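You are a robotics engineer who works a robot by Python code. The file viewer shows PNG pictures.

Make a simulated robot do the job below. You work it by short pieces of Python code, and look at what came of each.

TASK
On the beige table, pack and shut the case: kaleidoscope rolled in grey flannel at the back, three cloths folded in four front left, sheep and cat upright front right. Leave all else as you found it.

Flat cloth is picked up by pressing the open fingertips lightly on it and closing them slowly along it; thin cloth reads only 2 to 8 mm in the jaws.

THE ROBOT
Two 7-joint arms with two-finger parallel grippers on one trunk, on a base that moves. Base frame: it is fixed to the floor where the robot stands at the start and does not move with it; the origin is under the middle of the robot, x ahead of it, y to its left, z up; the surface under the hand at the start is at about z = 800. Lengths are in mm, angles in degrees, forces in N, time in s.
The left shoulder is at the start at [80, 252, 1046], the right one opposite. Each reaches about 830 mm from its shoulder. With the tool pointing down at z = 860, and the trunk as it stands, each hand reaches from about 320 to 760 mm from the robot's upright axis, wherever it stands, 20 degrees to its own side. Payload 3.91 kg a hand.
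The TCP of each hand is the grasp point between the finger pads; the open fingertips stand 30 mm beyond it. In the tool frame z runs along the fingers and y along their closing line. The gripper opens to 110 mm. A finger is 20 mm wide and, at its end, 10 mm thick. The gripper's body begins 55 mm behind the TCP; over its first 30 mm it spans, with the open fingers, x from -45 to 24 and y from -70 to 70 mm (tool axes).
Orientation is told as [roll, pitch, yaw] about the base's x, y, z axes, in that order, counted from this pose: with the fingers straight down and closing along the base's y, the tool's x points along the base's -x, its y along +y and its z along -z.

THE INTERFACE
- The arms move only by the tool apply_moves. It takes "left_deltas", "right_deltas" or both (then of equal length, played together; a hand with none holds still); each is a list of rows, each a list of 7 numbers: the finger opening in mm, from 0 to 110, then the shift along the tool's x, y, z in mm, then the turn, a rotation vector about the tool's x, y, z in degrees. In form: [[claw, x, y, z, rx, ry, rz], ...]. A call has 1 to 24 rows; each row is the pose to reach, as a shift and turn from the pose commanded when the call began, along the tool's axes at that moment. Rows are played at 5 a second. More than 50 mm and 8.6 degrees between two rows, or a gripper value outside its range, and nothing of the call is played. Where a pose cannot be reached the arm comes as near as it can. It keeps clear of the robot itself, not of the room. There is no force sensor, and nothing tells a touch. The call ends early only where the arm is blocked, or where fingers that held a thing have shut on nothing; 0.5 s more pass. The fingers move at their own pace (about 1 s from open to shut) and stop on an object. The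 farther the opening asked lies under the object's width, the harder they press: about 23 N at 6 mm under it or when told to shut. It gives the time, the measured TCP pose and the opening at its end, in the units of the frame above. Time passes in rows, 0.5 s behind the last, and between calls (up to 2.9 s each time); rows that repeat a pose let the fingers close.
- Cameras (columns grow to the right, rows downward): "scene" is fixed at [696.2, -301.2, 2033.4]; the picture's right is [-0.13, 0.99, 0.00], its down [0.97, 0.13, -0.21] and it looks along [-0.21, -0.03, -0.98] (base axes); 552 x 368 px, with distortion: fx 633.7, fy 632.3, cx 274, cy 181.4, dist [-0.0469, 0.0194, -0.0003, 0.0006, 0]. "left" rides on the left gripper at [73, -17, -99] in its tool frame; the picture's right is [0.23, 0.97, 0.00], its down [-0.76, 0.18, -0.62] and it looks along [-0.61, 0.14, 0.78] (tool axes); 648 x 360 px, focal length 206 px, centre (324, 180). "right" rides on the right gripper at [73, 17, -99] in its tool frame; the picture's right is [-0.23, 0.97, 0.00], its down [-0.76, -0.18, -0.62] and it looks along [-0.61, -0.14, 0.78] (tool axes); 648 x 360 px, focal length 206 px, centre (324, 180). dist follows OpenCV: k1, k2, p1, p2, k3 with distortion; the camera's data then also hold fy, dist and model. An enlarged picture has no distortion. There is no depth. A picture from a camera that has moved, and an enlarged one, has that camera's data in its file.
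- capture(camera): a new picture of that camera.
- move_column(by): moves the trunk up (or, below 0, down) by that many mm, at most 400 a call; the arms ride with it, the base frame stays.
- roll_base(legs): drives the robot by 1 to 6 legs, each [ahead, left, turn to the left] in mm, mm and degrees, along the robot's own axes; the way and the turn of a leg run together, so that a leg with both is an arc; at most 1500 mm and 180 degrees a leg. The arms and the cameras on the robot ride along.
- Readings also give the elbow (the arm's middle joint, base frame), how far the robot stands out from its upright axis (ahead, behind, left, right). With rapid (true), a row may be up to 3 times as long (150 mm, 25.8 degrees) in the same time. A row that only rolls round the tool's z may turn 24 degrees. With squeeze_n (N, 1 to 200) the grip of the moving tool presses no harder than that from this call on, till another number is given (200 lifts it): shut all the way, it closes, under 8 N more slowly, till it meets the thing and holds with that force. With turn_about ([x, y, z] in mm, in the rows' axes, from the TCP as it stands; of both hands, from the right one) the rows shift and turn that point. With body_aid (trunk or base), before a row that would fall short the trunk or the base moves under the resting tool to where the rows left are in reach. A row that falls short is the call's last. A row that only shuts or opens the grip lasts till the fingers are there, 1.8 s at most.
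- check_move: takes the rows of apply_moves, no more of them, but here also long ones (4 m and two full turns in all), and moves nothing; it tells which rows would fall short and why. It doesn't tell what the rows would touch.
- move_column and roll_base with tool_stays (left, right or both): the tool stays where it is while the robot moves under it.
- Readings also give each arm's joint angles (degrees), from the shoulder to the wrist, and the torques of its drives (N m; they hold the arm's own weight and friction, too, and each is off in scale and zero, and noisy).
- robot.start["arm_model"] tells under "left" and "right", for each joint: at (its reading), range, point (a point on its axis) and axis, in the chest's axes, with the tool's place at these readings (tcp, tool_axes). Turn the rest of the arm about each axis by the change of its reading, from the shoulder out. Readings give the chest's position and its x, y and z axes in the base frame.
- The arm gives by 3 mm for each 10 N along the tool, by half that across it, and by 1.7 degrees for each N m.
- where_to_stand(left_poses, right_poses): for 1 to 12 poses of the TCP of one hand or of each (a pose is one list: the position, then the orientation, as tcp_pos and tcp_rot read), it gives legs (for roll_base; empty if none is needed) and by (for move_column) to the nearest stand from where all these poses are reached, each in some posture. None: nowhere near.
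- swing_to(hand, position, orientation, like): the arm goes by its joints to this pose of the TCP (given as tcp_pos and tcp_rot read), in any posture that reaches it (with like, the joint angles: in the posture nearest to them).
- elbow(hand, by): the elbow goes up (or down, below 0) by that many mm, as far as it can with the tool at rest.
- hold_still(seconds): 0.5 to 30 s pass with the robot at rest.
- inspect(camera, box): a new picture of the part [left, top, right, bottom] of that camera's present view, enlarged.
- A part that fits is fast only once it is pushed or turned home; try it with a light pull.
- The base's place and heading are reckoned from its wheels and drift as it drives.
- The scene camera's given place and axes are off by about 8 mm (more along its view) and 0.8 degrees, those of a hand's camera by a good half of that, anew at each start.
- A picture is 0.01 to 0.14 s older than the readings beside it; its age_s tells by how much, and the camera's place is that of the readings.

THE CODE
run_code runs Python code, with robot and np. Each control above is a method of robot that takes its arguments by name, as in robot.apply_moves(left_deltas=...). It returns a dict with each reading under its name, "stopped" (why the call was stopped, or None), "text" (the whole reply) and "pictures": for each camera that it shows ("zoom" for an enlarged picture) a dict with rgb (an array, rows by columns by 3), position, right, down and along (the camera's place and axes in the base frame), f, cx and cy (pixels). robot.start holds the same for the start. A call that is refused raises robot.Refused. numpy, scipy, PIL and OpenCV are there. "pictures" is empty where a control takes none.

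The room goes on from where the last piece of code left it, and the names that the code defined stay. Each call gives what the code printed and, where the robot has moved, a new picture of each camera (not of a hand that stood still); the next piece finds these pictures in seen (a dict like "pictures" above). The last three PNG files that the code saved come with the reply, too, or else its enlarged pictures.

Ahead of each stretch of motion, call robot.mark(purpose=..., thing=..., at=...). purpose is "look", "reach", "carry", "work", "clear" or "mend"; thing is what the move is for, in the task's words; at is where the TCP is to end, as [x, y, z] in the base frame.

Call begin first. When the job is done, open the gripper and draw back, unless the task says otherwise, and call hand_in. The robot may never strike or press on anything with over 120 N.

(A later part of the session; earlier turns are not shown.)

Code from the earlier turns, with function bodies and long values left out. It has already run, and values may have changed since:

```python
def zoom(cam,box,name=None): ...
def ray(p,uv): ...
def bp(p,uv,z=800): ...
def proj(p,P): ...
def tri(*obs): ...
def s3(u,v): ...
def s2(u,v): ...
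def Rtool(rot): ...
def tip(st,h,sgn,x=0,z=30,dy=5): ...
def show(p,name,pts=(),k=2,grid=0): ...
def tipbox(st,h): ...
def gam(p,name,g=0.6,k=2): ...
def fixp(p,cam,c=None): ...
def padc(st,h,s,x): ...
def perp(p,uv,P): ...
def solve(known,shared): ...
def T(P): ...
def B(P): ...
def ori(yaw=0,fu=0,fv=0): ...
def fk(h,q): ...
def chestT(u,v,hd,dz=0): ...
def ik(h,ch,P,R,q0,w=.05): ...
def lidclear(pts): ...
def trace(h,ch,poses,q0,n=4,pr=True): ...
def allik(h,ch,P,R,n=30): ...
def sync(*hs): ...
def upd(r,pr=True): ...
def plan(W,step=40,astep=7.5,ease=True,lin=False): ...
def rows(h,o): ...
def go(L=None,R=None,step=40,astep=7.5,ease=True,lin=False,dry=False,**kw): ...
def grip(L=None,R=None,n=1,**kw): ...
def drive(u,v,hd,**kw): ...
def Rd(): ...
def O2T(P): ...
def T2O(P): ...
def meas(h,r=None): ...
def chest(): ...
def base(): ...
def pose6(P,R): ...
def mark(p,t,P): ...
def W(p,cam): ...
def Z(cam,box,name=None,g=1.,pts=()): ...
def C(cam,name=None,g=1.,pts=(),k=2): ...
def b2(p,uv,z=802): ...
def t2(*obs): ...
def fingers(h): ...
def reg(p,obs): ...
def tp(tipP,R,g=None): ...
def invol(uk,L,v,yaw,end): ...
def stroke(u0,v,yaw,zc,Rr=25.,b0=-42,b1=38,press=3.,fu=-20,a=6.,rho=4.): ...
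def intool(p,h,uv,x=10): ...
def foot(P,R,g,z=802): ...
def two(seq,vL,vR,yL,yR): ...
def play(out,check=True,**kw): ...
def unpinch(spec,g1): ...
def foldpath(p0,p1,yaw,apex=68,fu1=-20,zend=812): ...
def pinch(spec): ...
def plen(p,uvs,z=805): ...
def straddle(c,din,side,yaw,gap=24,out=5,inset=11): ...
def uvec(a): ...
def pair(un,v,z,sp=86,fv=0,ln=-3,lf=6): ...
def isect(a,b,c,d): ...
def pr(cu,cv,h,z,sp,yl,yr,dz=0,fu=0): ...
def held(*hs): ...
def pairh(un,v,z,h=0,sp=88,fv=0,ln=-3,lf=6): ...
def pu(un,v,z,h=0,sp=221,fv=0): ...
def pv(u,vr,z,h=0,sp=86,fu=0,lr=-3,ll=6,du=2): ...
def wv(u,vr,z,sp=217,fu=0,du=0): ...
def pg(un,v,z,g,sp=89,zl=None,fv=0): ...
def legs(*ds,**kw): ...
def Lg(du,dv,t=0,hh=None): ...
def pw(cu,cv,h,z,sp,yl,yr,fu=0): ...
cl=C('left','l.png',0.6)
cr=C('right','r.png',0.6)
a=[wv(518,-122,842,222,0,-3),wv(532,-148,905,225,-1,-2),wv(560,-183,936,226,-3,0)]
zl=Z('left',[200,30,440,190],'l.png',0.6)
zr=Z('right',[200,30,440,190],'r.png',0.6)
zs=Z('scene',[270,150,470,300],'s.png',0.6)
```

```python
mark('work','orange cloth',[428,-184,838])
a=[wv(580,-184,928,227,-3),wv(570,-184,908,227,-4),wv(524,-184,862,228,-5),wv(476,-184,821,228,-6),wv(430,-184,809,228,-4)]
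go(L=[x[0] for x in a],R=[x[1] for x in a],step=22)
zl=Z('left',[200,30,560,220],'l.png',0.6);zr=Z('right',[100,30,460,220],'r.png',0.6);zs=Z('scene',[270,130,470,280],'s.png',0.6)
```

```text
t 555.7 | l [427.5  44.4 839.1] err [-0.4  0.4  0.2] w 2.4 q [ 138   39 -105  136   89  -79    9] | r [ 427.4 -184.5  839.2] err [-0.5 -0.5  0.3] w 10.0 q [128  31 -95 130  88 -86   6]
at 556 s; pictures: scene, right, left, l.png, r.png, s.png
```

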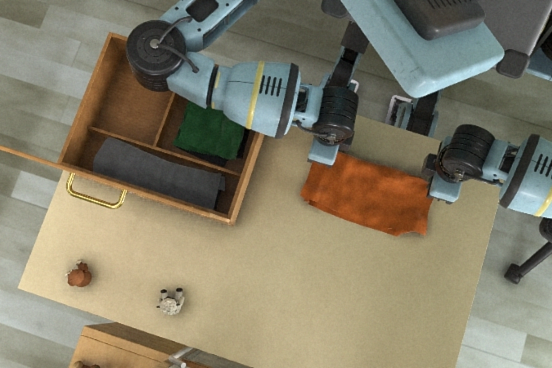

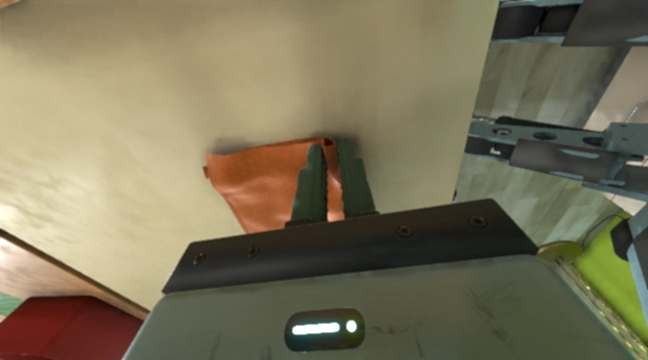

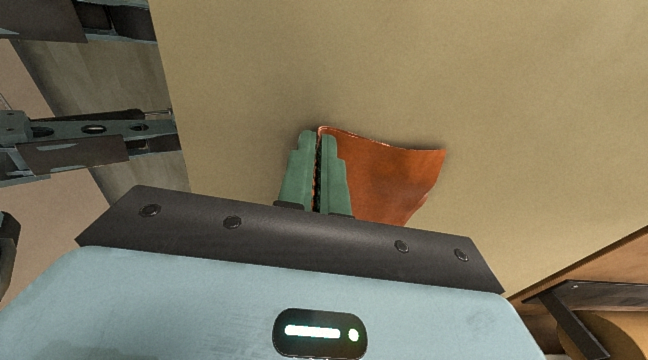

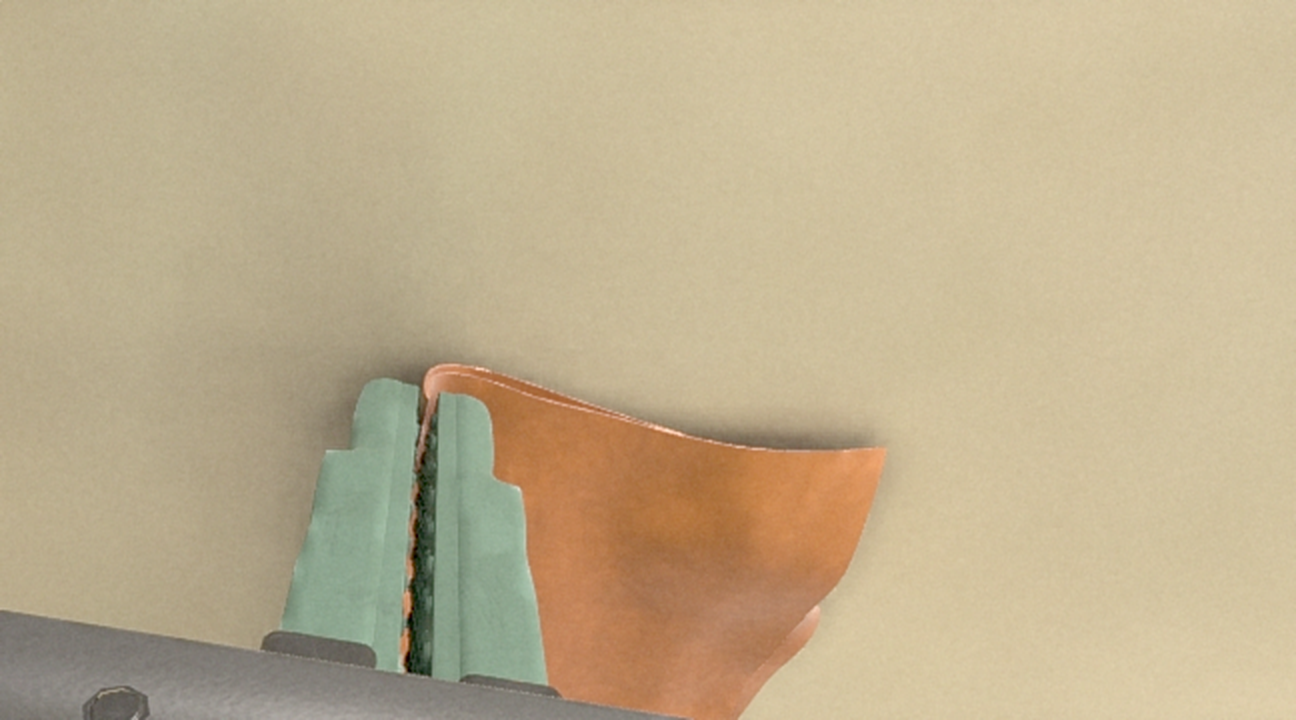

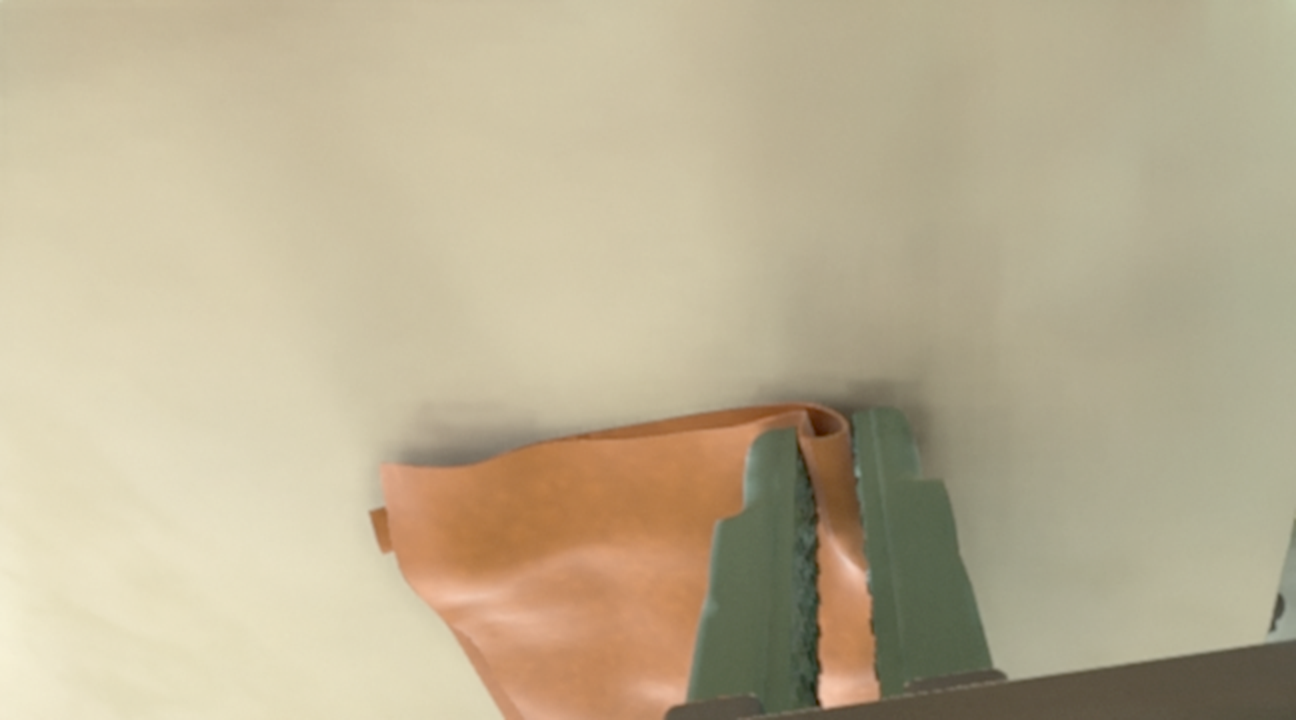

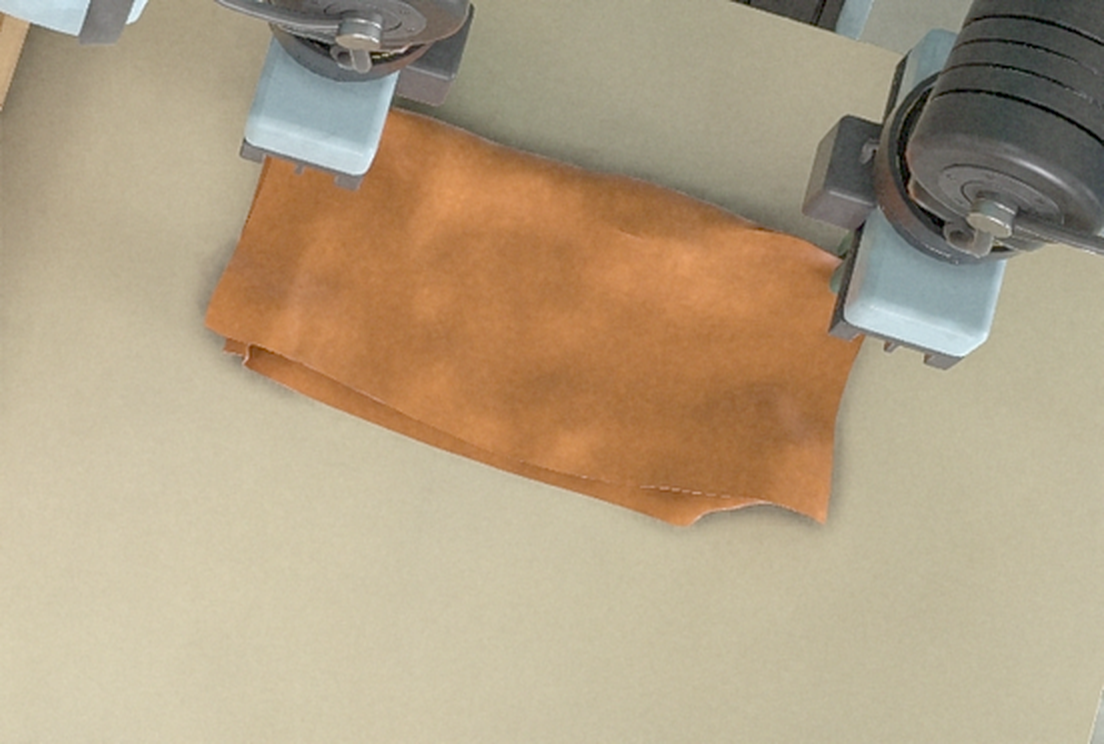

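```python
unpinch({'left':[-12,0,0],'right':[-9,0,0]},28)
mark('reach','orange cloth',[425,-70,890])
go(L=[tp([414,44,840],ori(-90,-2),30),tp([465,14,872],ori(-130,2),42),tp([525,-45,868],ori(-168,5),54),tp([530,-70,862],ori(-179.9,5),58)],
   R=[tp([414,-184,838],ori(90,-3),30),tp([410,-150,872],ori(50,-2),42),tp([418,-95,868],ori(12,-3),54),tp([423,-70,862],ori(0,-3),58)],step=30,astep=8)
zl=Z('left',[140,40,480,230],'l.png',0.6);zr=Z('right',[170,60,510,250],'r.png',0.6);zs=Z('scene',[270,130,470,280],'s.png',0.6)
```

```text
t 556.5 | l [415.8  44.1 839. ] err [-0.1  0.1  0.1] w 28.1 q [ 138   39 -104  138   89  -79   12] | r [ 418.1 -183.9  838.8] err [-0.8  0.1 -0.1] w 28.1 q [128  31 -95 132  87 -86   8]
t 559.8 | l [532.7 -69.3 891.6] err [ 0.   0.7 -0.3] w 58.1 q [133  18 -92  97 103 -90 -98] | r [420.5 -69.  892. ] err [-0.9  1.   0. ] w 58.1 q [139  10 -93 116 100 -84 102]
at 560 s; pictures: scene, right, left, l.png, r.png, s.png
```

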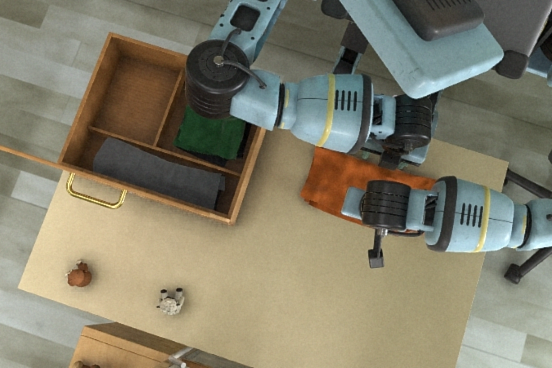

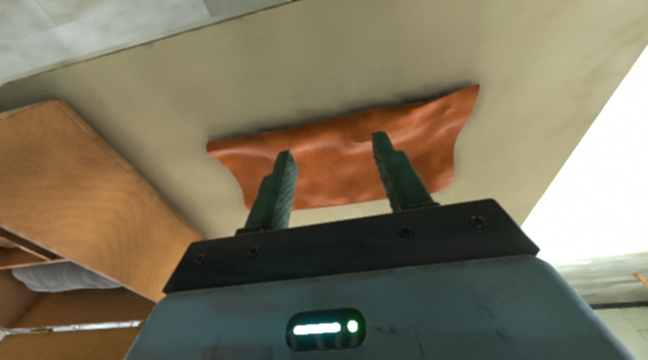

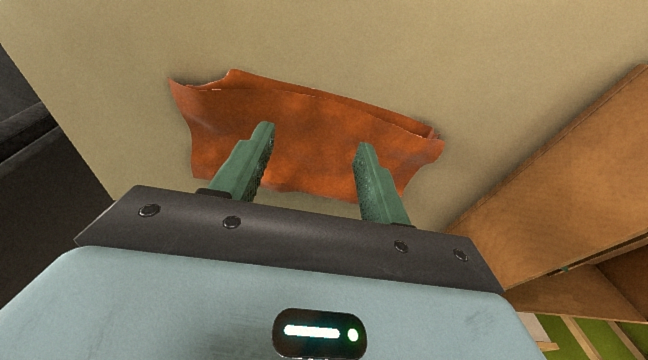

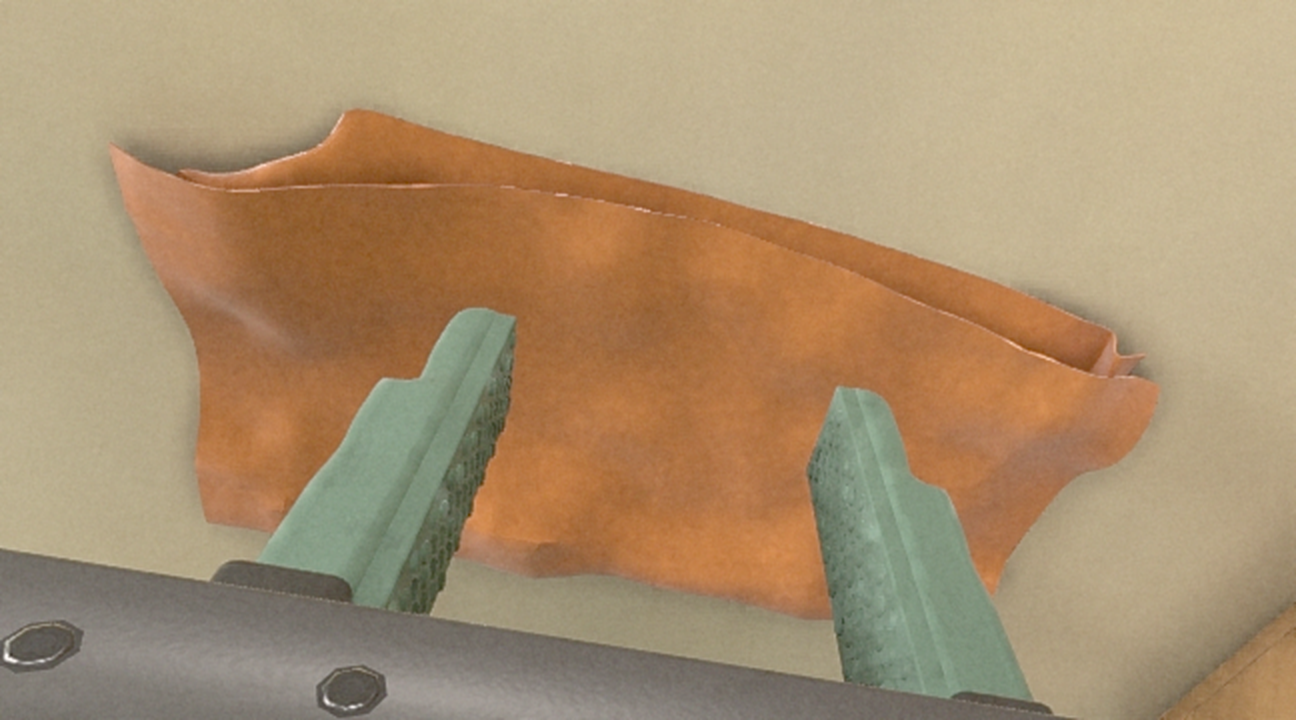

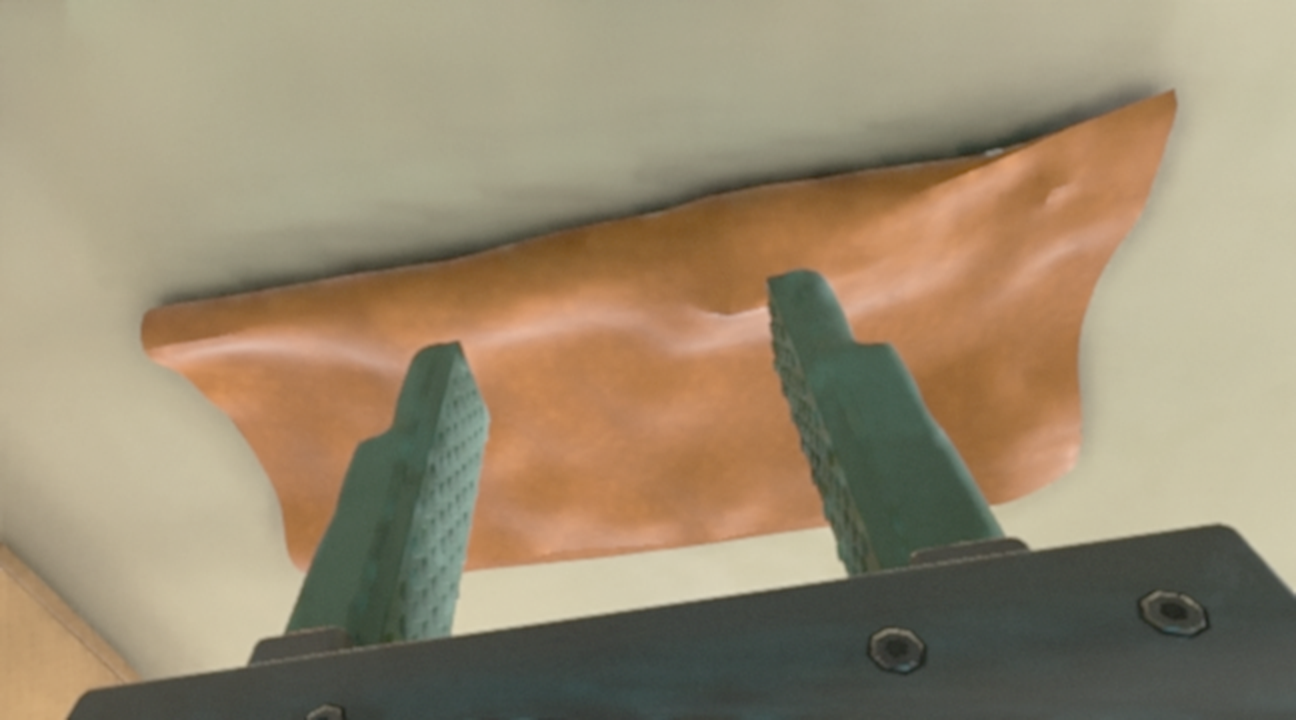

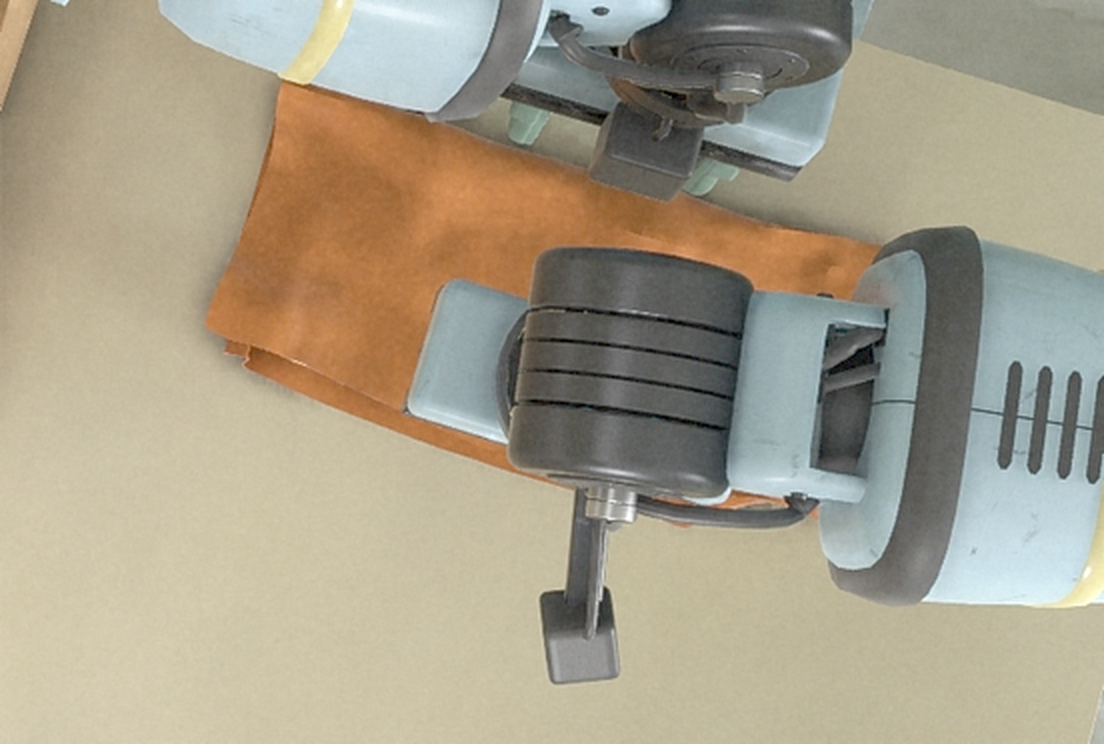

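```python
for p in [(350,111),(560,161),(680,189),(810,223),(1112,333),(1145,355)]: print('bot',p,b2(zl,p,803))
for p in [(110,144),(520,187),(650,210),(780,243),(1158,390)]: print('top',p,b2(zl,p,806),b2(zl,p,814))
for p in [(143,318),(450,260),(600,222),(750,187),(900,166),(1174,90)]: print('r',p,b2(zr,p,806),b2(zr,p,815))
print(t2((zl,(207,521)),(zr,(1174,90))),t2((zl,(110,144)),(zr,(1078,465))),t2((zl,(1158,390)),(zs,(206,326))))
```

```text
bot (350, 111) [546.1   6.3 803. ]
bot (560, 161) [546.3 -38.6 803. ]
bot (680, 189) [546.6 -65.7 803. ]
bot (810, 223) [546.  -96.6 803. ]
bot (1112, 333) [ 537.2 -179.9  803. ]
bot (1145, 355) [ 533.5 -191.7  803. ]
top (110, 144) [528.1  57.2 806. ] [531.9  51.9 814. ]
top (520, 187) [539.8 -30.8 806. ] [543.1 -32.1 814. ]
top (650, 210) [541.5 -60.  806. ] [544.7 -60.  814. ]
top (780, 243) [541.1 -90.8 806. ] [544.3 -89.4 814. ]
top (1158, 390) [ 526.4 -199.1  806. ] [ 530.3 -192.8  814. ]
r (143, 318) [ 419.2 -197.6  806. ] [ 415.2 -190.8  815. ]
r (450, 260) [ 421.3 -111.5  806. ] [ 417.2 -108.9  815. ]
r (600, 222) [419.7 -72.  806. ] [415.7 -71.3 815. ]
r (750, 187) [419.  -35.1 806. ] [415.  -36.2 815. ]
r (900, 166) [421.8  -0.1 806. ] [417.6  -2.9 815. ]
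r (1174, 90) [417.7  58.7 806. ] [413.8  53.  815. ]
(array([416.2,  56.8, 809.6]), [0.3, 0.3]) (array([529.2,  56.2, 808.5]), [0.6, 0.6]) (array([ 528.9, -192.7,  813.8]), [1.3, 1.3])
at 560 s; pictures: none, as the robot has not moved
```

```python
mark('work','orange cloth',[425,-69,833])
a=[pg(425,-69.5,838,58,108),pg(426,-69.5,818,58,108),pg(426,-69.5,802.6,58,108,801.8)]
go(L=[x[0] for x in a],R=[x[1] for x in a],step=22)
pinch({'left':[0,0,0],'right':[0,0,0]})
zl2=Z('left',[260,85,380,165],'l0.png',0.5)
if held('left','right'):
    a=[pg(426,-69.5,846,0,107)]
    go(L=[x[0] for x in a],R=[x[1] for x in a],step=16)
zl2=Z('left',[250,80,390,170],'l.png',0.5);zr2=Z('right',[260,85,400,175],'r.png',0.5)
```

```text
t 561.0 | l [537.  -69.2 834. ] err [-0.1  0.3  2.4] w 58.1 q [ 128   18  -96   96   99  -86 -100] | r [423.7 -69.  834.8] err [-0.7  0.5  2.2] w 57.8 q [133   9 -99 116  92 -80 103]
t 570.9 | l [537.  -69.2 833.9] err [-0.1  0.3  2.3] w 9.2 q [128  18 -96  96  99 -86 -99] | r [423.6 -69.1 834.7] err [-0.8  0.4  2.1] w 3.0 q [ 134    9 -100  116   92  -79  103]
t 572.1 | l [535.8 -69.5 876.1] err [-0.3 -0.   0.3] w 9.2 q [131  18 -93  96 102 -90 -99] | r [423.9 -68.7 876.4] err [-0.5  0.8  0.4] w 3.0 q [137  10 -95 115  98 -83 102]
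at 572 s; pictures: scene, right, left, l0.png, l.png, r.png
```

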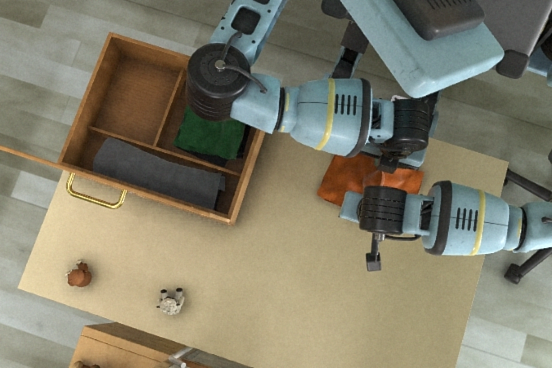

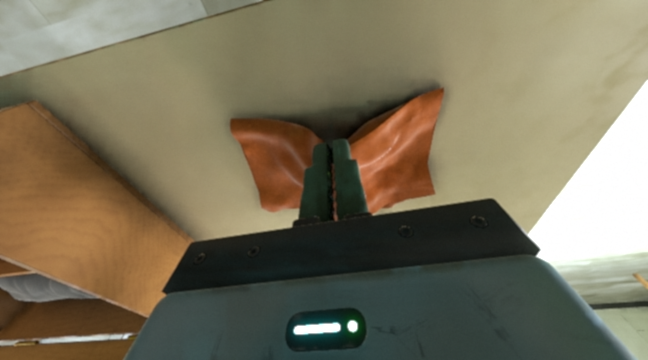

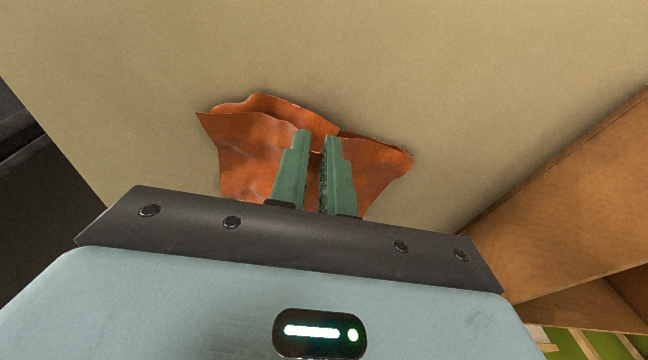

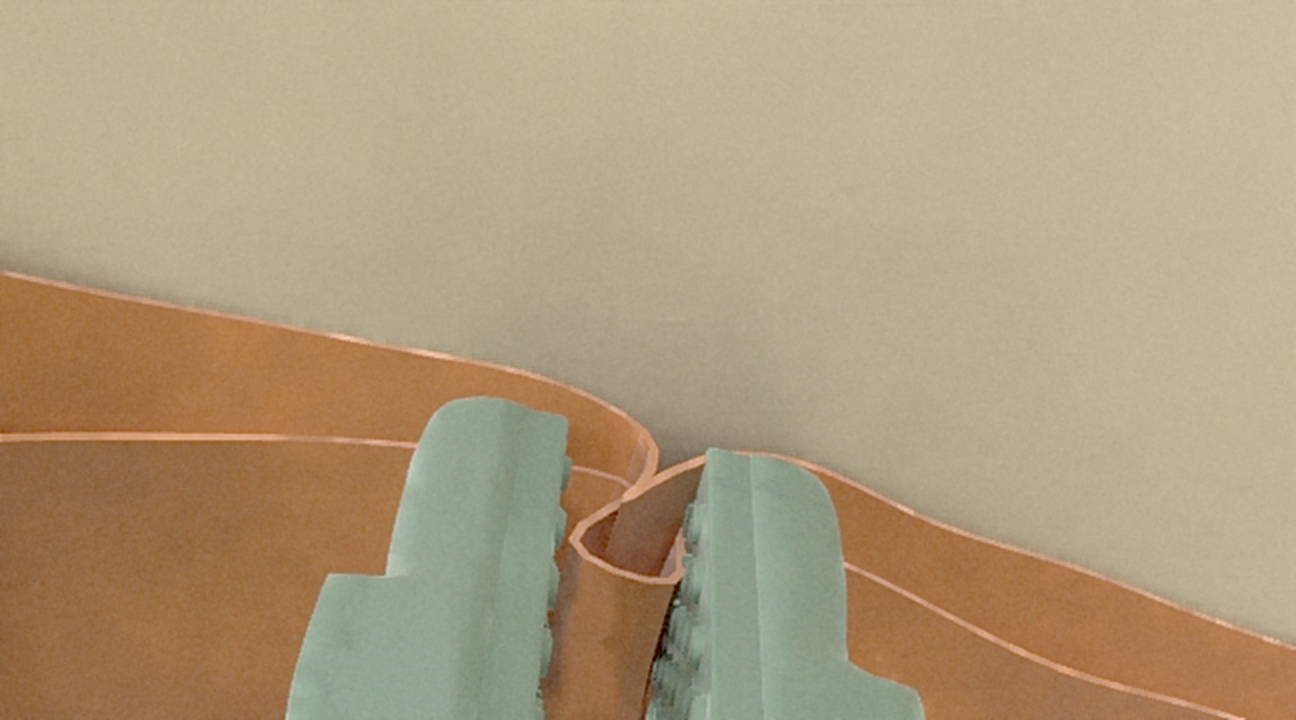

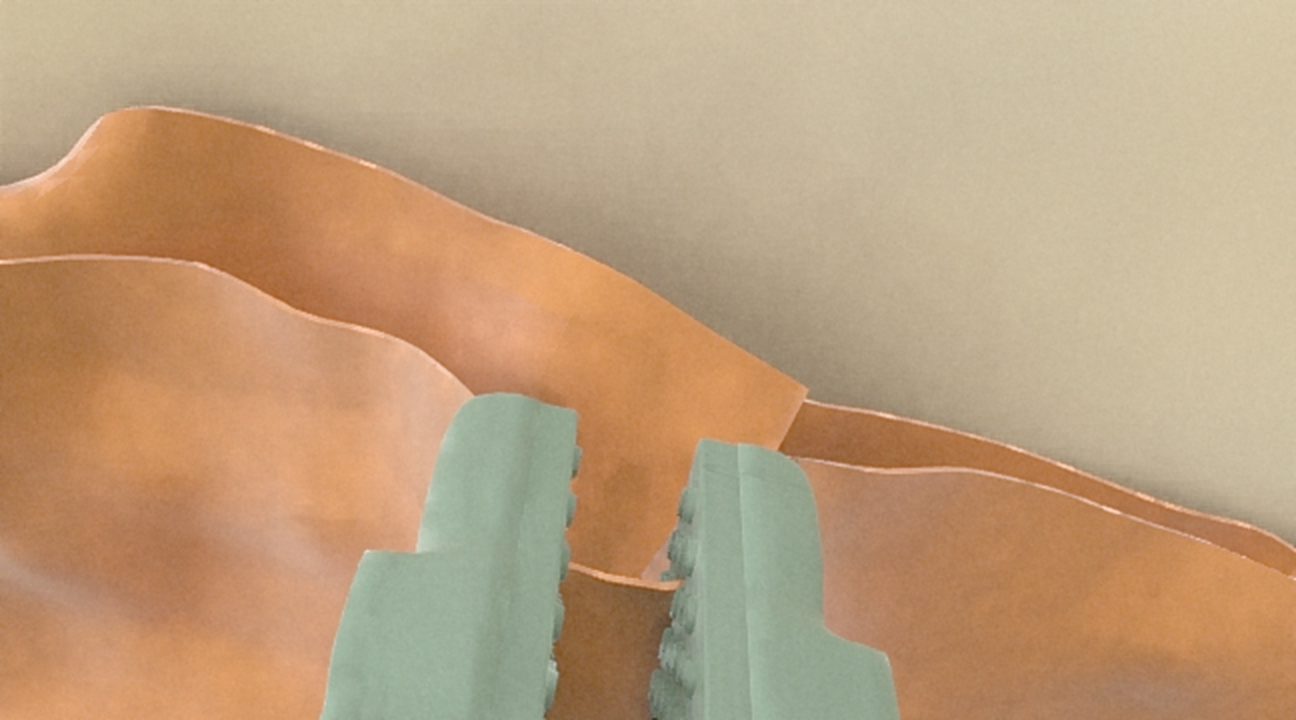

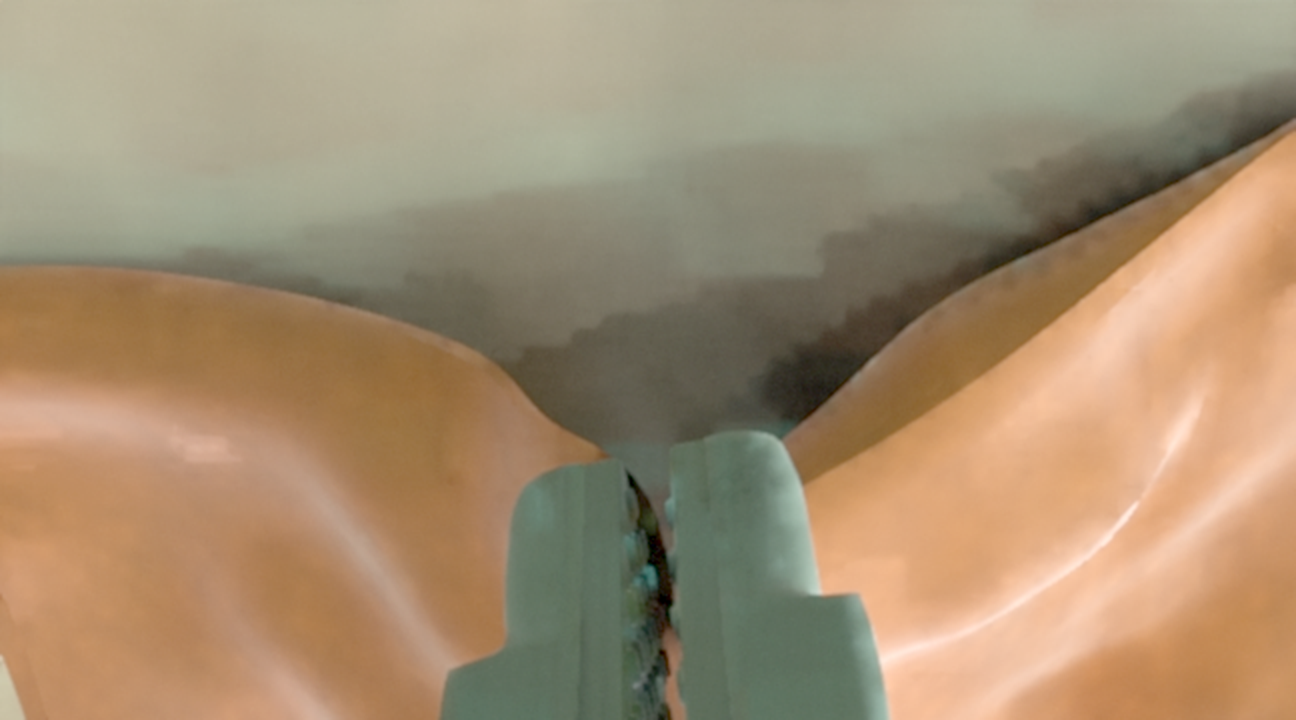

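```python
def bu(p,uv,u):
    a=b2(p,uv,800);b=b2(p,uv,900); t=(u-a[0])/(b[0]-a[0]); return a+(b-a)*t
for p in [(150,107),(380,166),(580,250),(700,325),(805,390),(900,415),(1100,475),(1290,545)]: print('inner',p,[np.round(b2(zl2,p,z),1) for z in (803,815,830)])
for p in [(640,580),(470,392),(400,337),(200,263),(800,458),(970,470)]: print('outer',p,[np.round(b2(zl2,p,z),1) for z in (815,830,850)])
print(zl2['position'] if 'position' in zl2 else zl2.keys())
zs=Z('scene',[300,140,440,250],'s.png',0.6); zl3=Z('left',[180,70,430,220],'l.png',0.6)
```

```text
inner (150, 107) [array([540.3, -18.8, 803. ]), array([546. , -21.8, 815. ]), array([553. , -25.7, 830. ])]
inner (380, 166) [array([539.8, -41.8, 803. ]), array([545.5, -43.2, 815. ]), array([552.6, -45. , 830. ])]
inner (580, 250) [array([535.9, -63.3, 803. ]), array([541.8, -63.2, 815. ]), array([549.3, -62.9, 830. ])]
inner (700, 325) [array([530.5, -77.6, 803. ]), array([536.9, -76.4, 815. ]), array([544.8, -74.9, 830. ])]
inner (805, 390) [array([525.6, -90.9, 803. ]), array([532.4, -88.7, 815. ]), array([540.7, -86. , 830. ])]
inner (900, 415) [array([ 525.2, -102.1,  803. ]), array([531.9, -99.1, 815. ]), array([540.4, -95.4, 830. ])]
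inner (1100, 475) [array([ 523.3, -127. ,  803. ]), array([ 530.2, -122.2,  815. ]), array([ 538.8, -116.2,  830. ])]
inner (1290, 545) [array([ 519.7, -152.7,  803. ]), array([ 526.8, -146. ,  815. ]), array([ 535.7, -137.6,  830. ])]
outer (640, 580) [array([504.2, -77.2, 815. ]), array([515.4, -75.6, 830. ]), array([530.2, -73.4, 850. ])]
outer (470, 392) [array([523.6, -54.8, 815. ]), array([532.9, -55.4, 830. ]), array([545.2, -56.2, 850. ])]
outer (400, 337) [array([528.2, -47. , 815. ]), array([537. , -48.4, 830. ]), array([548.7, -50.2, 850. ])]
outer (200, 263) [array([531.4, -26.8, 815. ]), array([539.9, -30.1, 830. ]), array([551.2, -34.6, 850. ])]
outer (800, 458) [array([524.3, -90.4, 815. ]), array([533.5, -87.5, 830. ]), array([545.7, -83.6, 850. ])]
outer (970, 470) [array([ 527.4, -108.5,  815. ]), array([ 536.2, -103.8,  830. ]), array([548.1, -97.6, 850. ])]
[617.5 -60.9 967.5]
at 572 s; pictures: s.png, l.png
```

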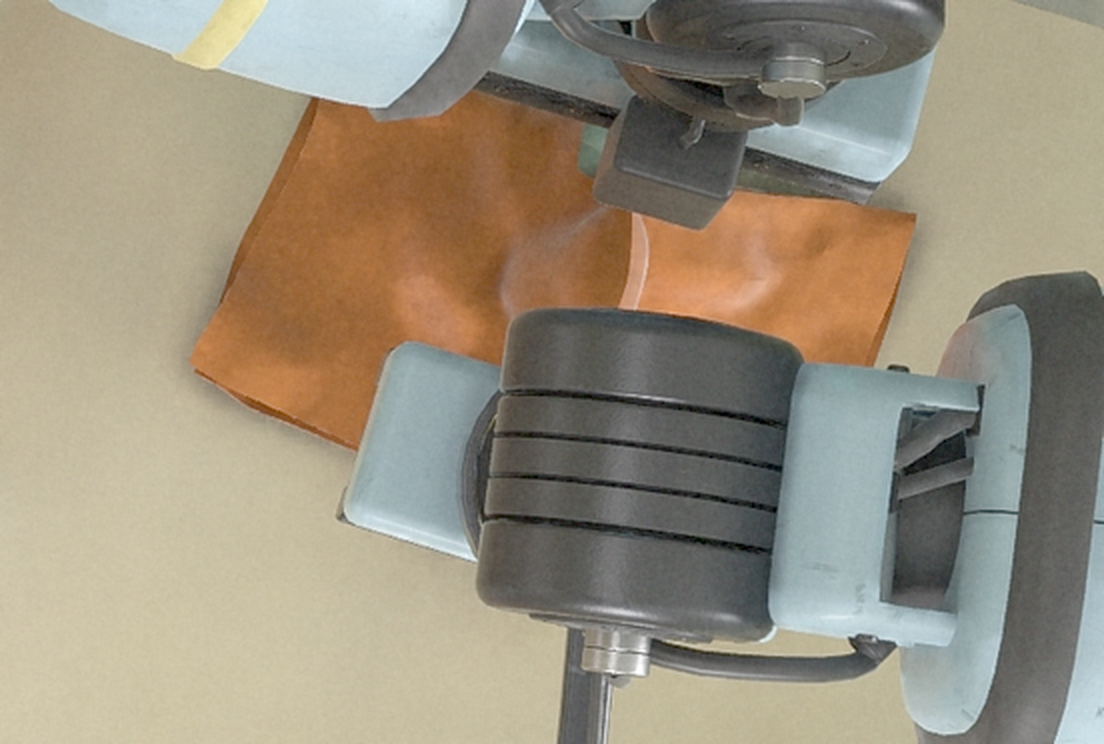

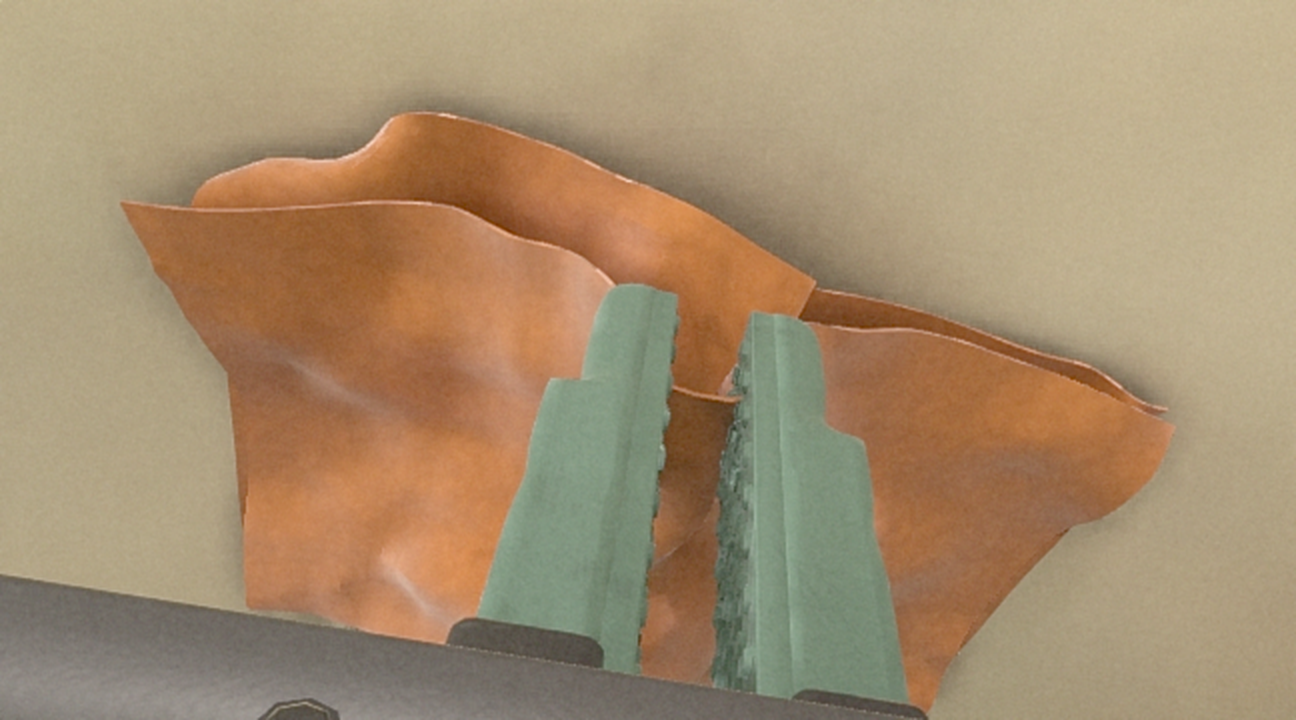

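```python
mark('mend','orange cloth',[527,-75,834])
RL=ori(-179.9,6); RR=ori(0,-3)
go(L=[tp([531,-72,838],RL,0)],R=[tp([426,-70,836],RR,0)],step=16)
play({'left':[tp([530,-73,838],RL,g) for g in (20,34,46)]})
go(L=[tp([526,-75,822],RL,50),tp([524,-75,803.5],RL,50)],R=[tp([426,-71,830],RR,0),tp([426,-72,824],RR,0)],step=12)
zl2=Z('left',[230,80,410,190],'l0.png',0.5)
```

```text
t 572.6 | l [534.  -71.9 867.9] err [-0.1  0.1  0.1] w 9.2 q [130  17 -93  96 102 -89 -99] | r [424.3 -70.  866.2] err [-0.2 -0.   0.2] w 3.0 q [136  10 -96 116  96 -82 102]
t 573.5 | l [533.3 -72.8 868.7] err [0.2 0.2 0.9] w 46.2 q [132  17 -94  96 103 -88 -99]
t 574.6 | l [527.4 -74.8 834.1] err [0.2 0.2 0.8] w 50.2 q [129  17 -96  97 100 -86 -97] | r [423.7 -71.8 854.4] err [-0.7  0.2  0.4] w 3.0 q [136  10 -97 116  95 -82 102]
at 575 s; pictures: scene, right, left, l0.png
```

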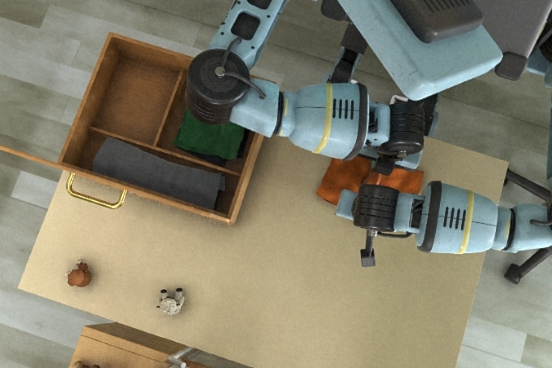

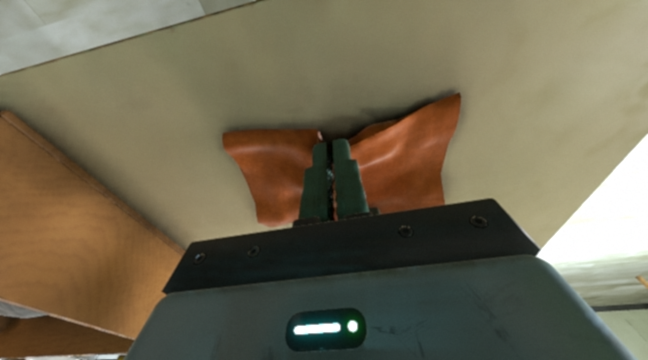

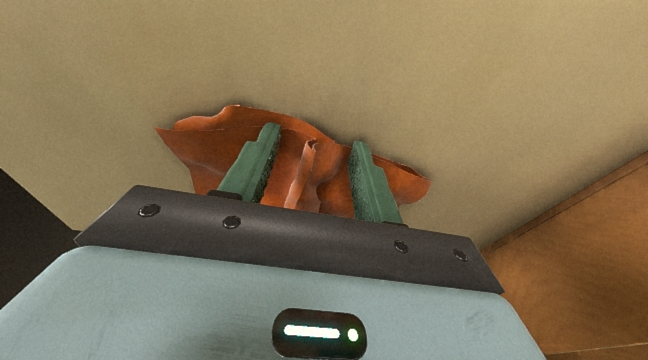

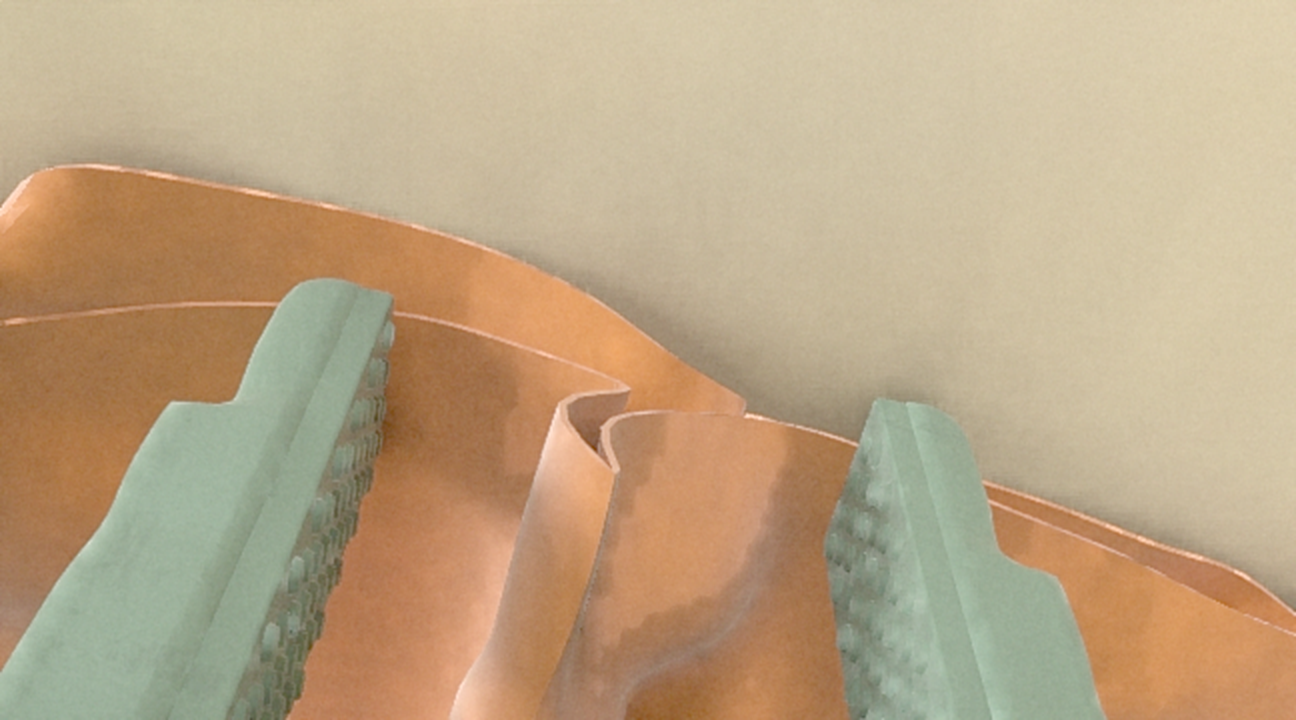

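```python
pinch({'left':[0,0,-0.5]})
zl2=Z('left',[260,85,380,165],'l0.png',0.5)
```

```text
t 579.6 | l [527.2 -75.1 834. ] err [ 0.1 -0.1  1.2] w 4.3 q [129  17 -96  97 100 -86 -97]
at 580 s; pictures: scene, left, l0.png
```

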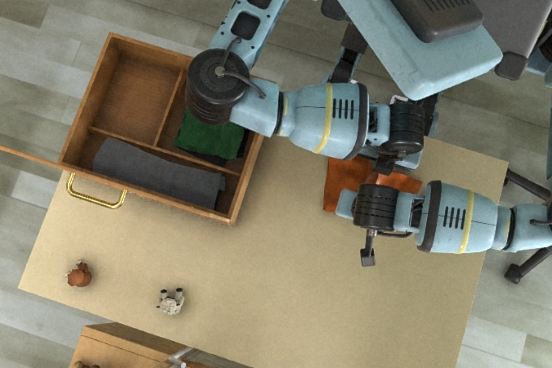

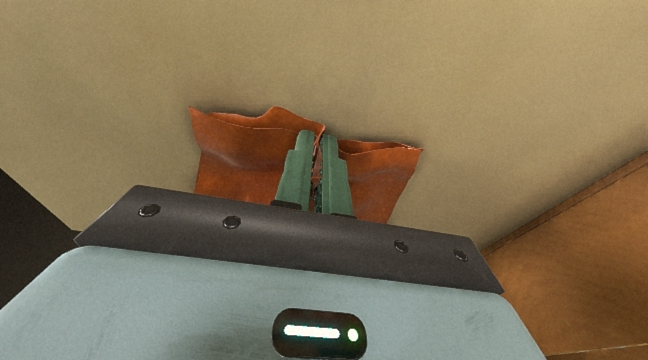

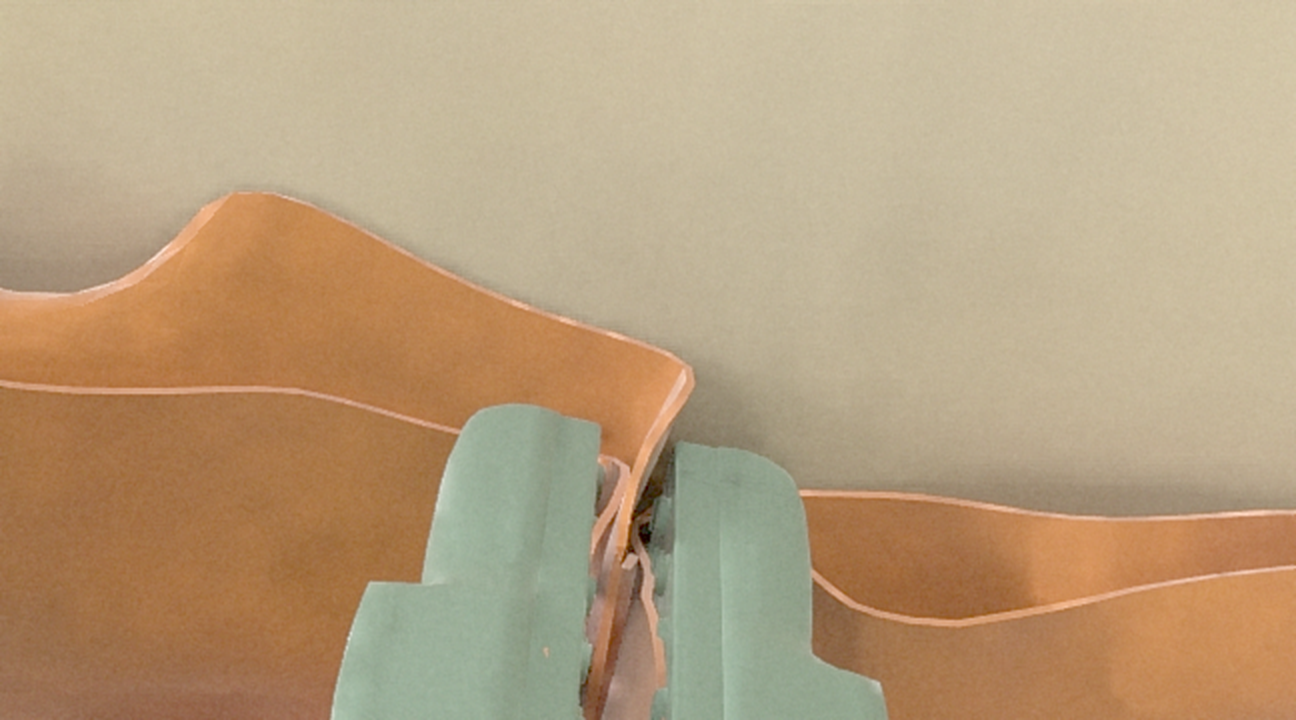

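```python
def po(un,v,z,g=0,fv=0,dz=-16,sp=99,dv=-2):
    a=pair(un,v+dv,z+dz,sp,fv)[0]; b=pair(un,v,z,sp,fv)[1]
    return (a[0],a[1],g),(b[0],b[1],g)
mark('carry','orange cloth',[440,-85,980])
a=[po(426,-72,860),po(430,-76,905),po(442,-88,950)]
go(L=[x[0] for x in a],R=[x[1] for x in a],step=20)
zl2=Z('left',[240,55,400,165],'l.png',0.5);zr2=Z('right',[250,70,410,180],'r.png',0.5);zs=Z('scene',[300,130,440,260],'s.png',0.6)
```

```text
t 581.6 | l [543.8 -90.3 964.5] err [-0.4 -0.3  0.7] w 4.3 q [ 139   13  -88   86  110  -98 -101] | r [440.1 -87.3 980.5] err [-0.4  0.7  0.5] w 3.0 q [145  14 -85 110 110 -93  94]
at 582 s; pictures: scene, right, left, l.png, r.png, s.png
```

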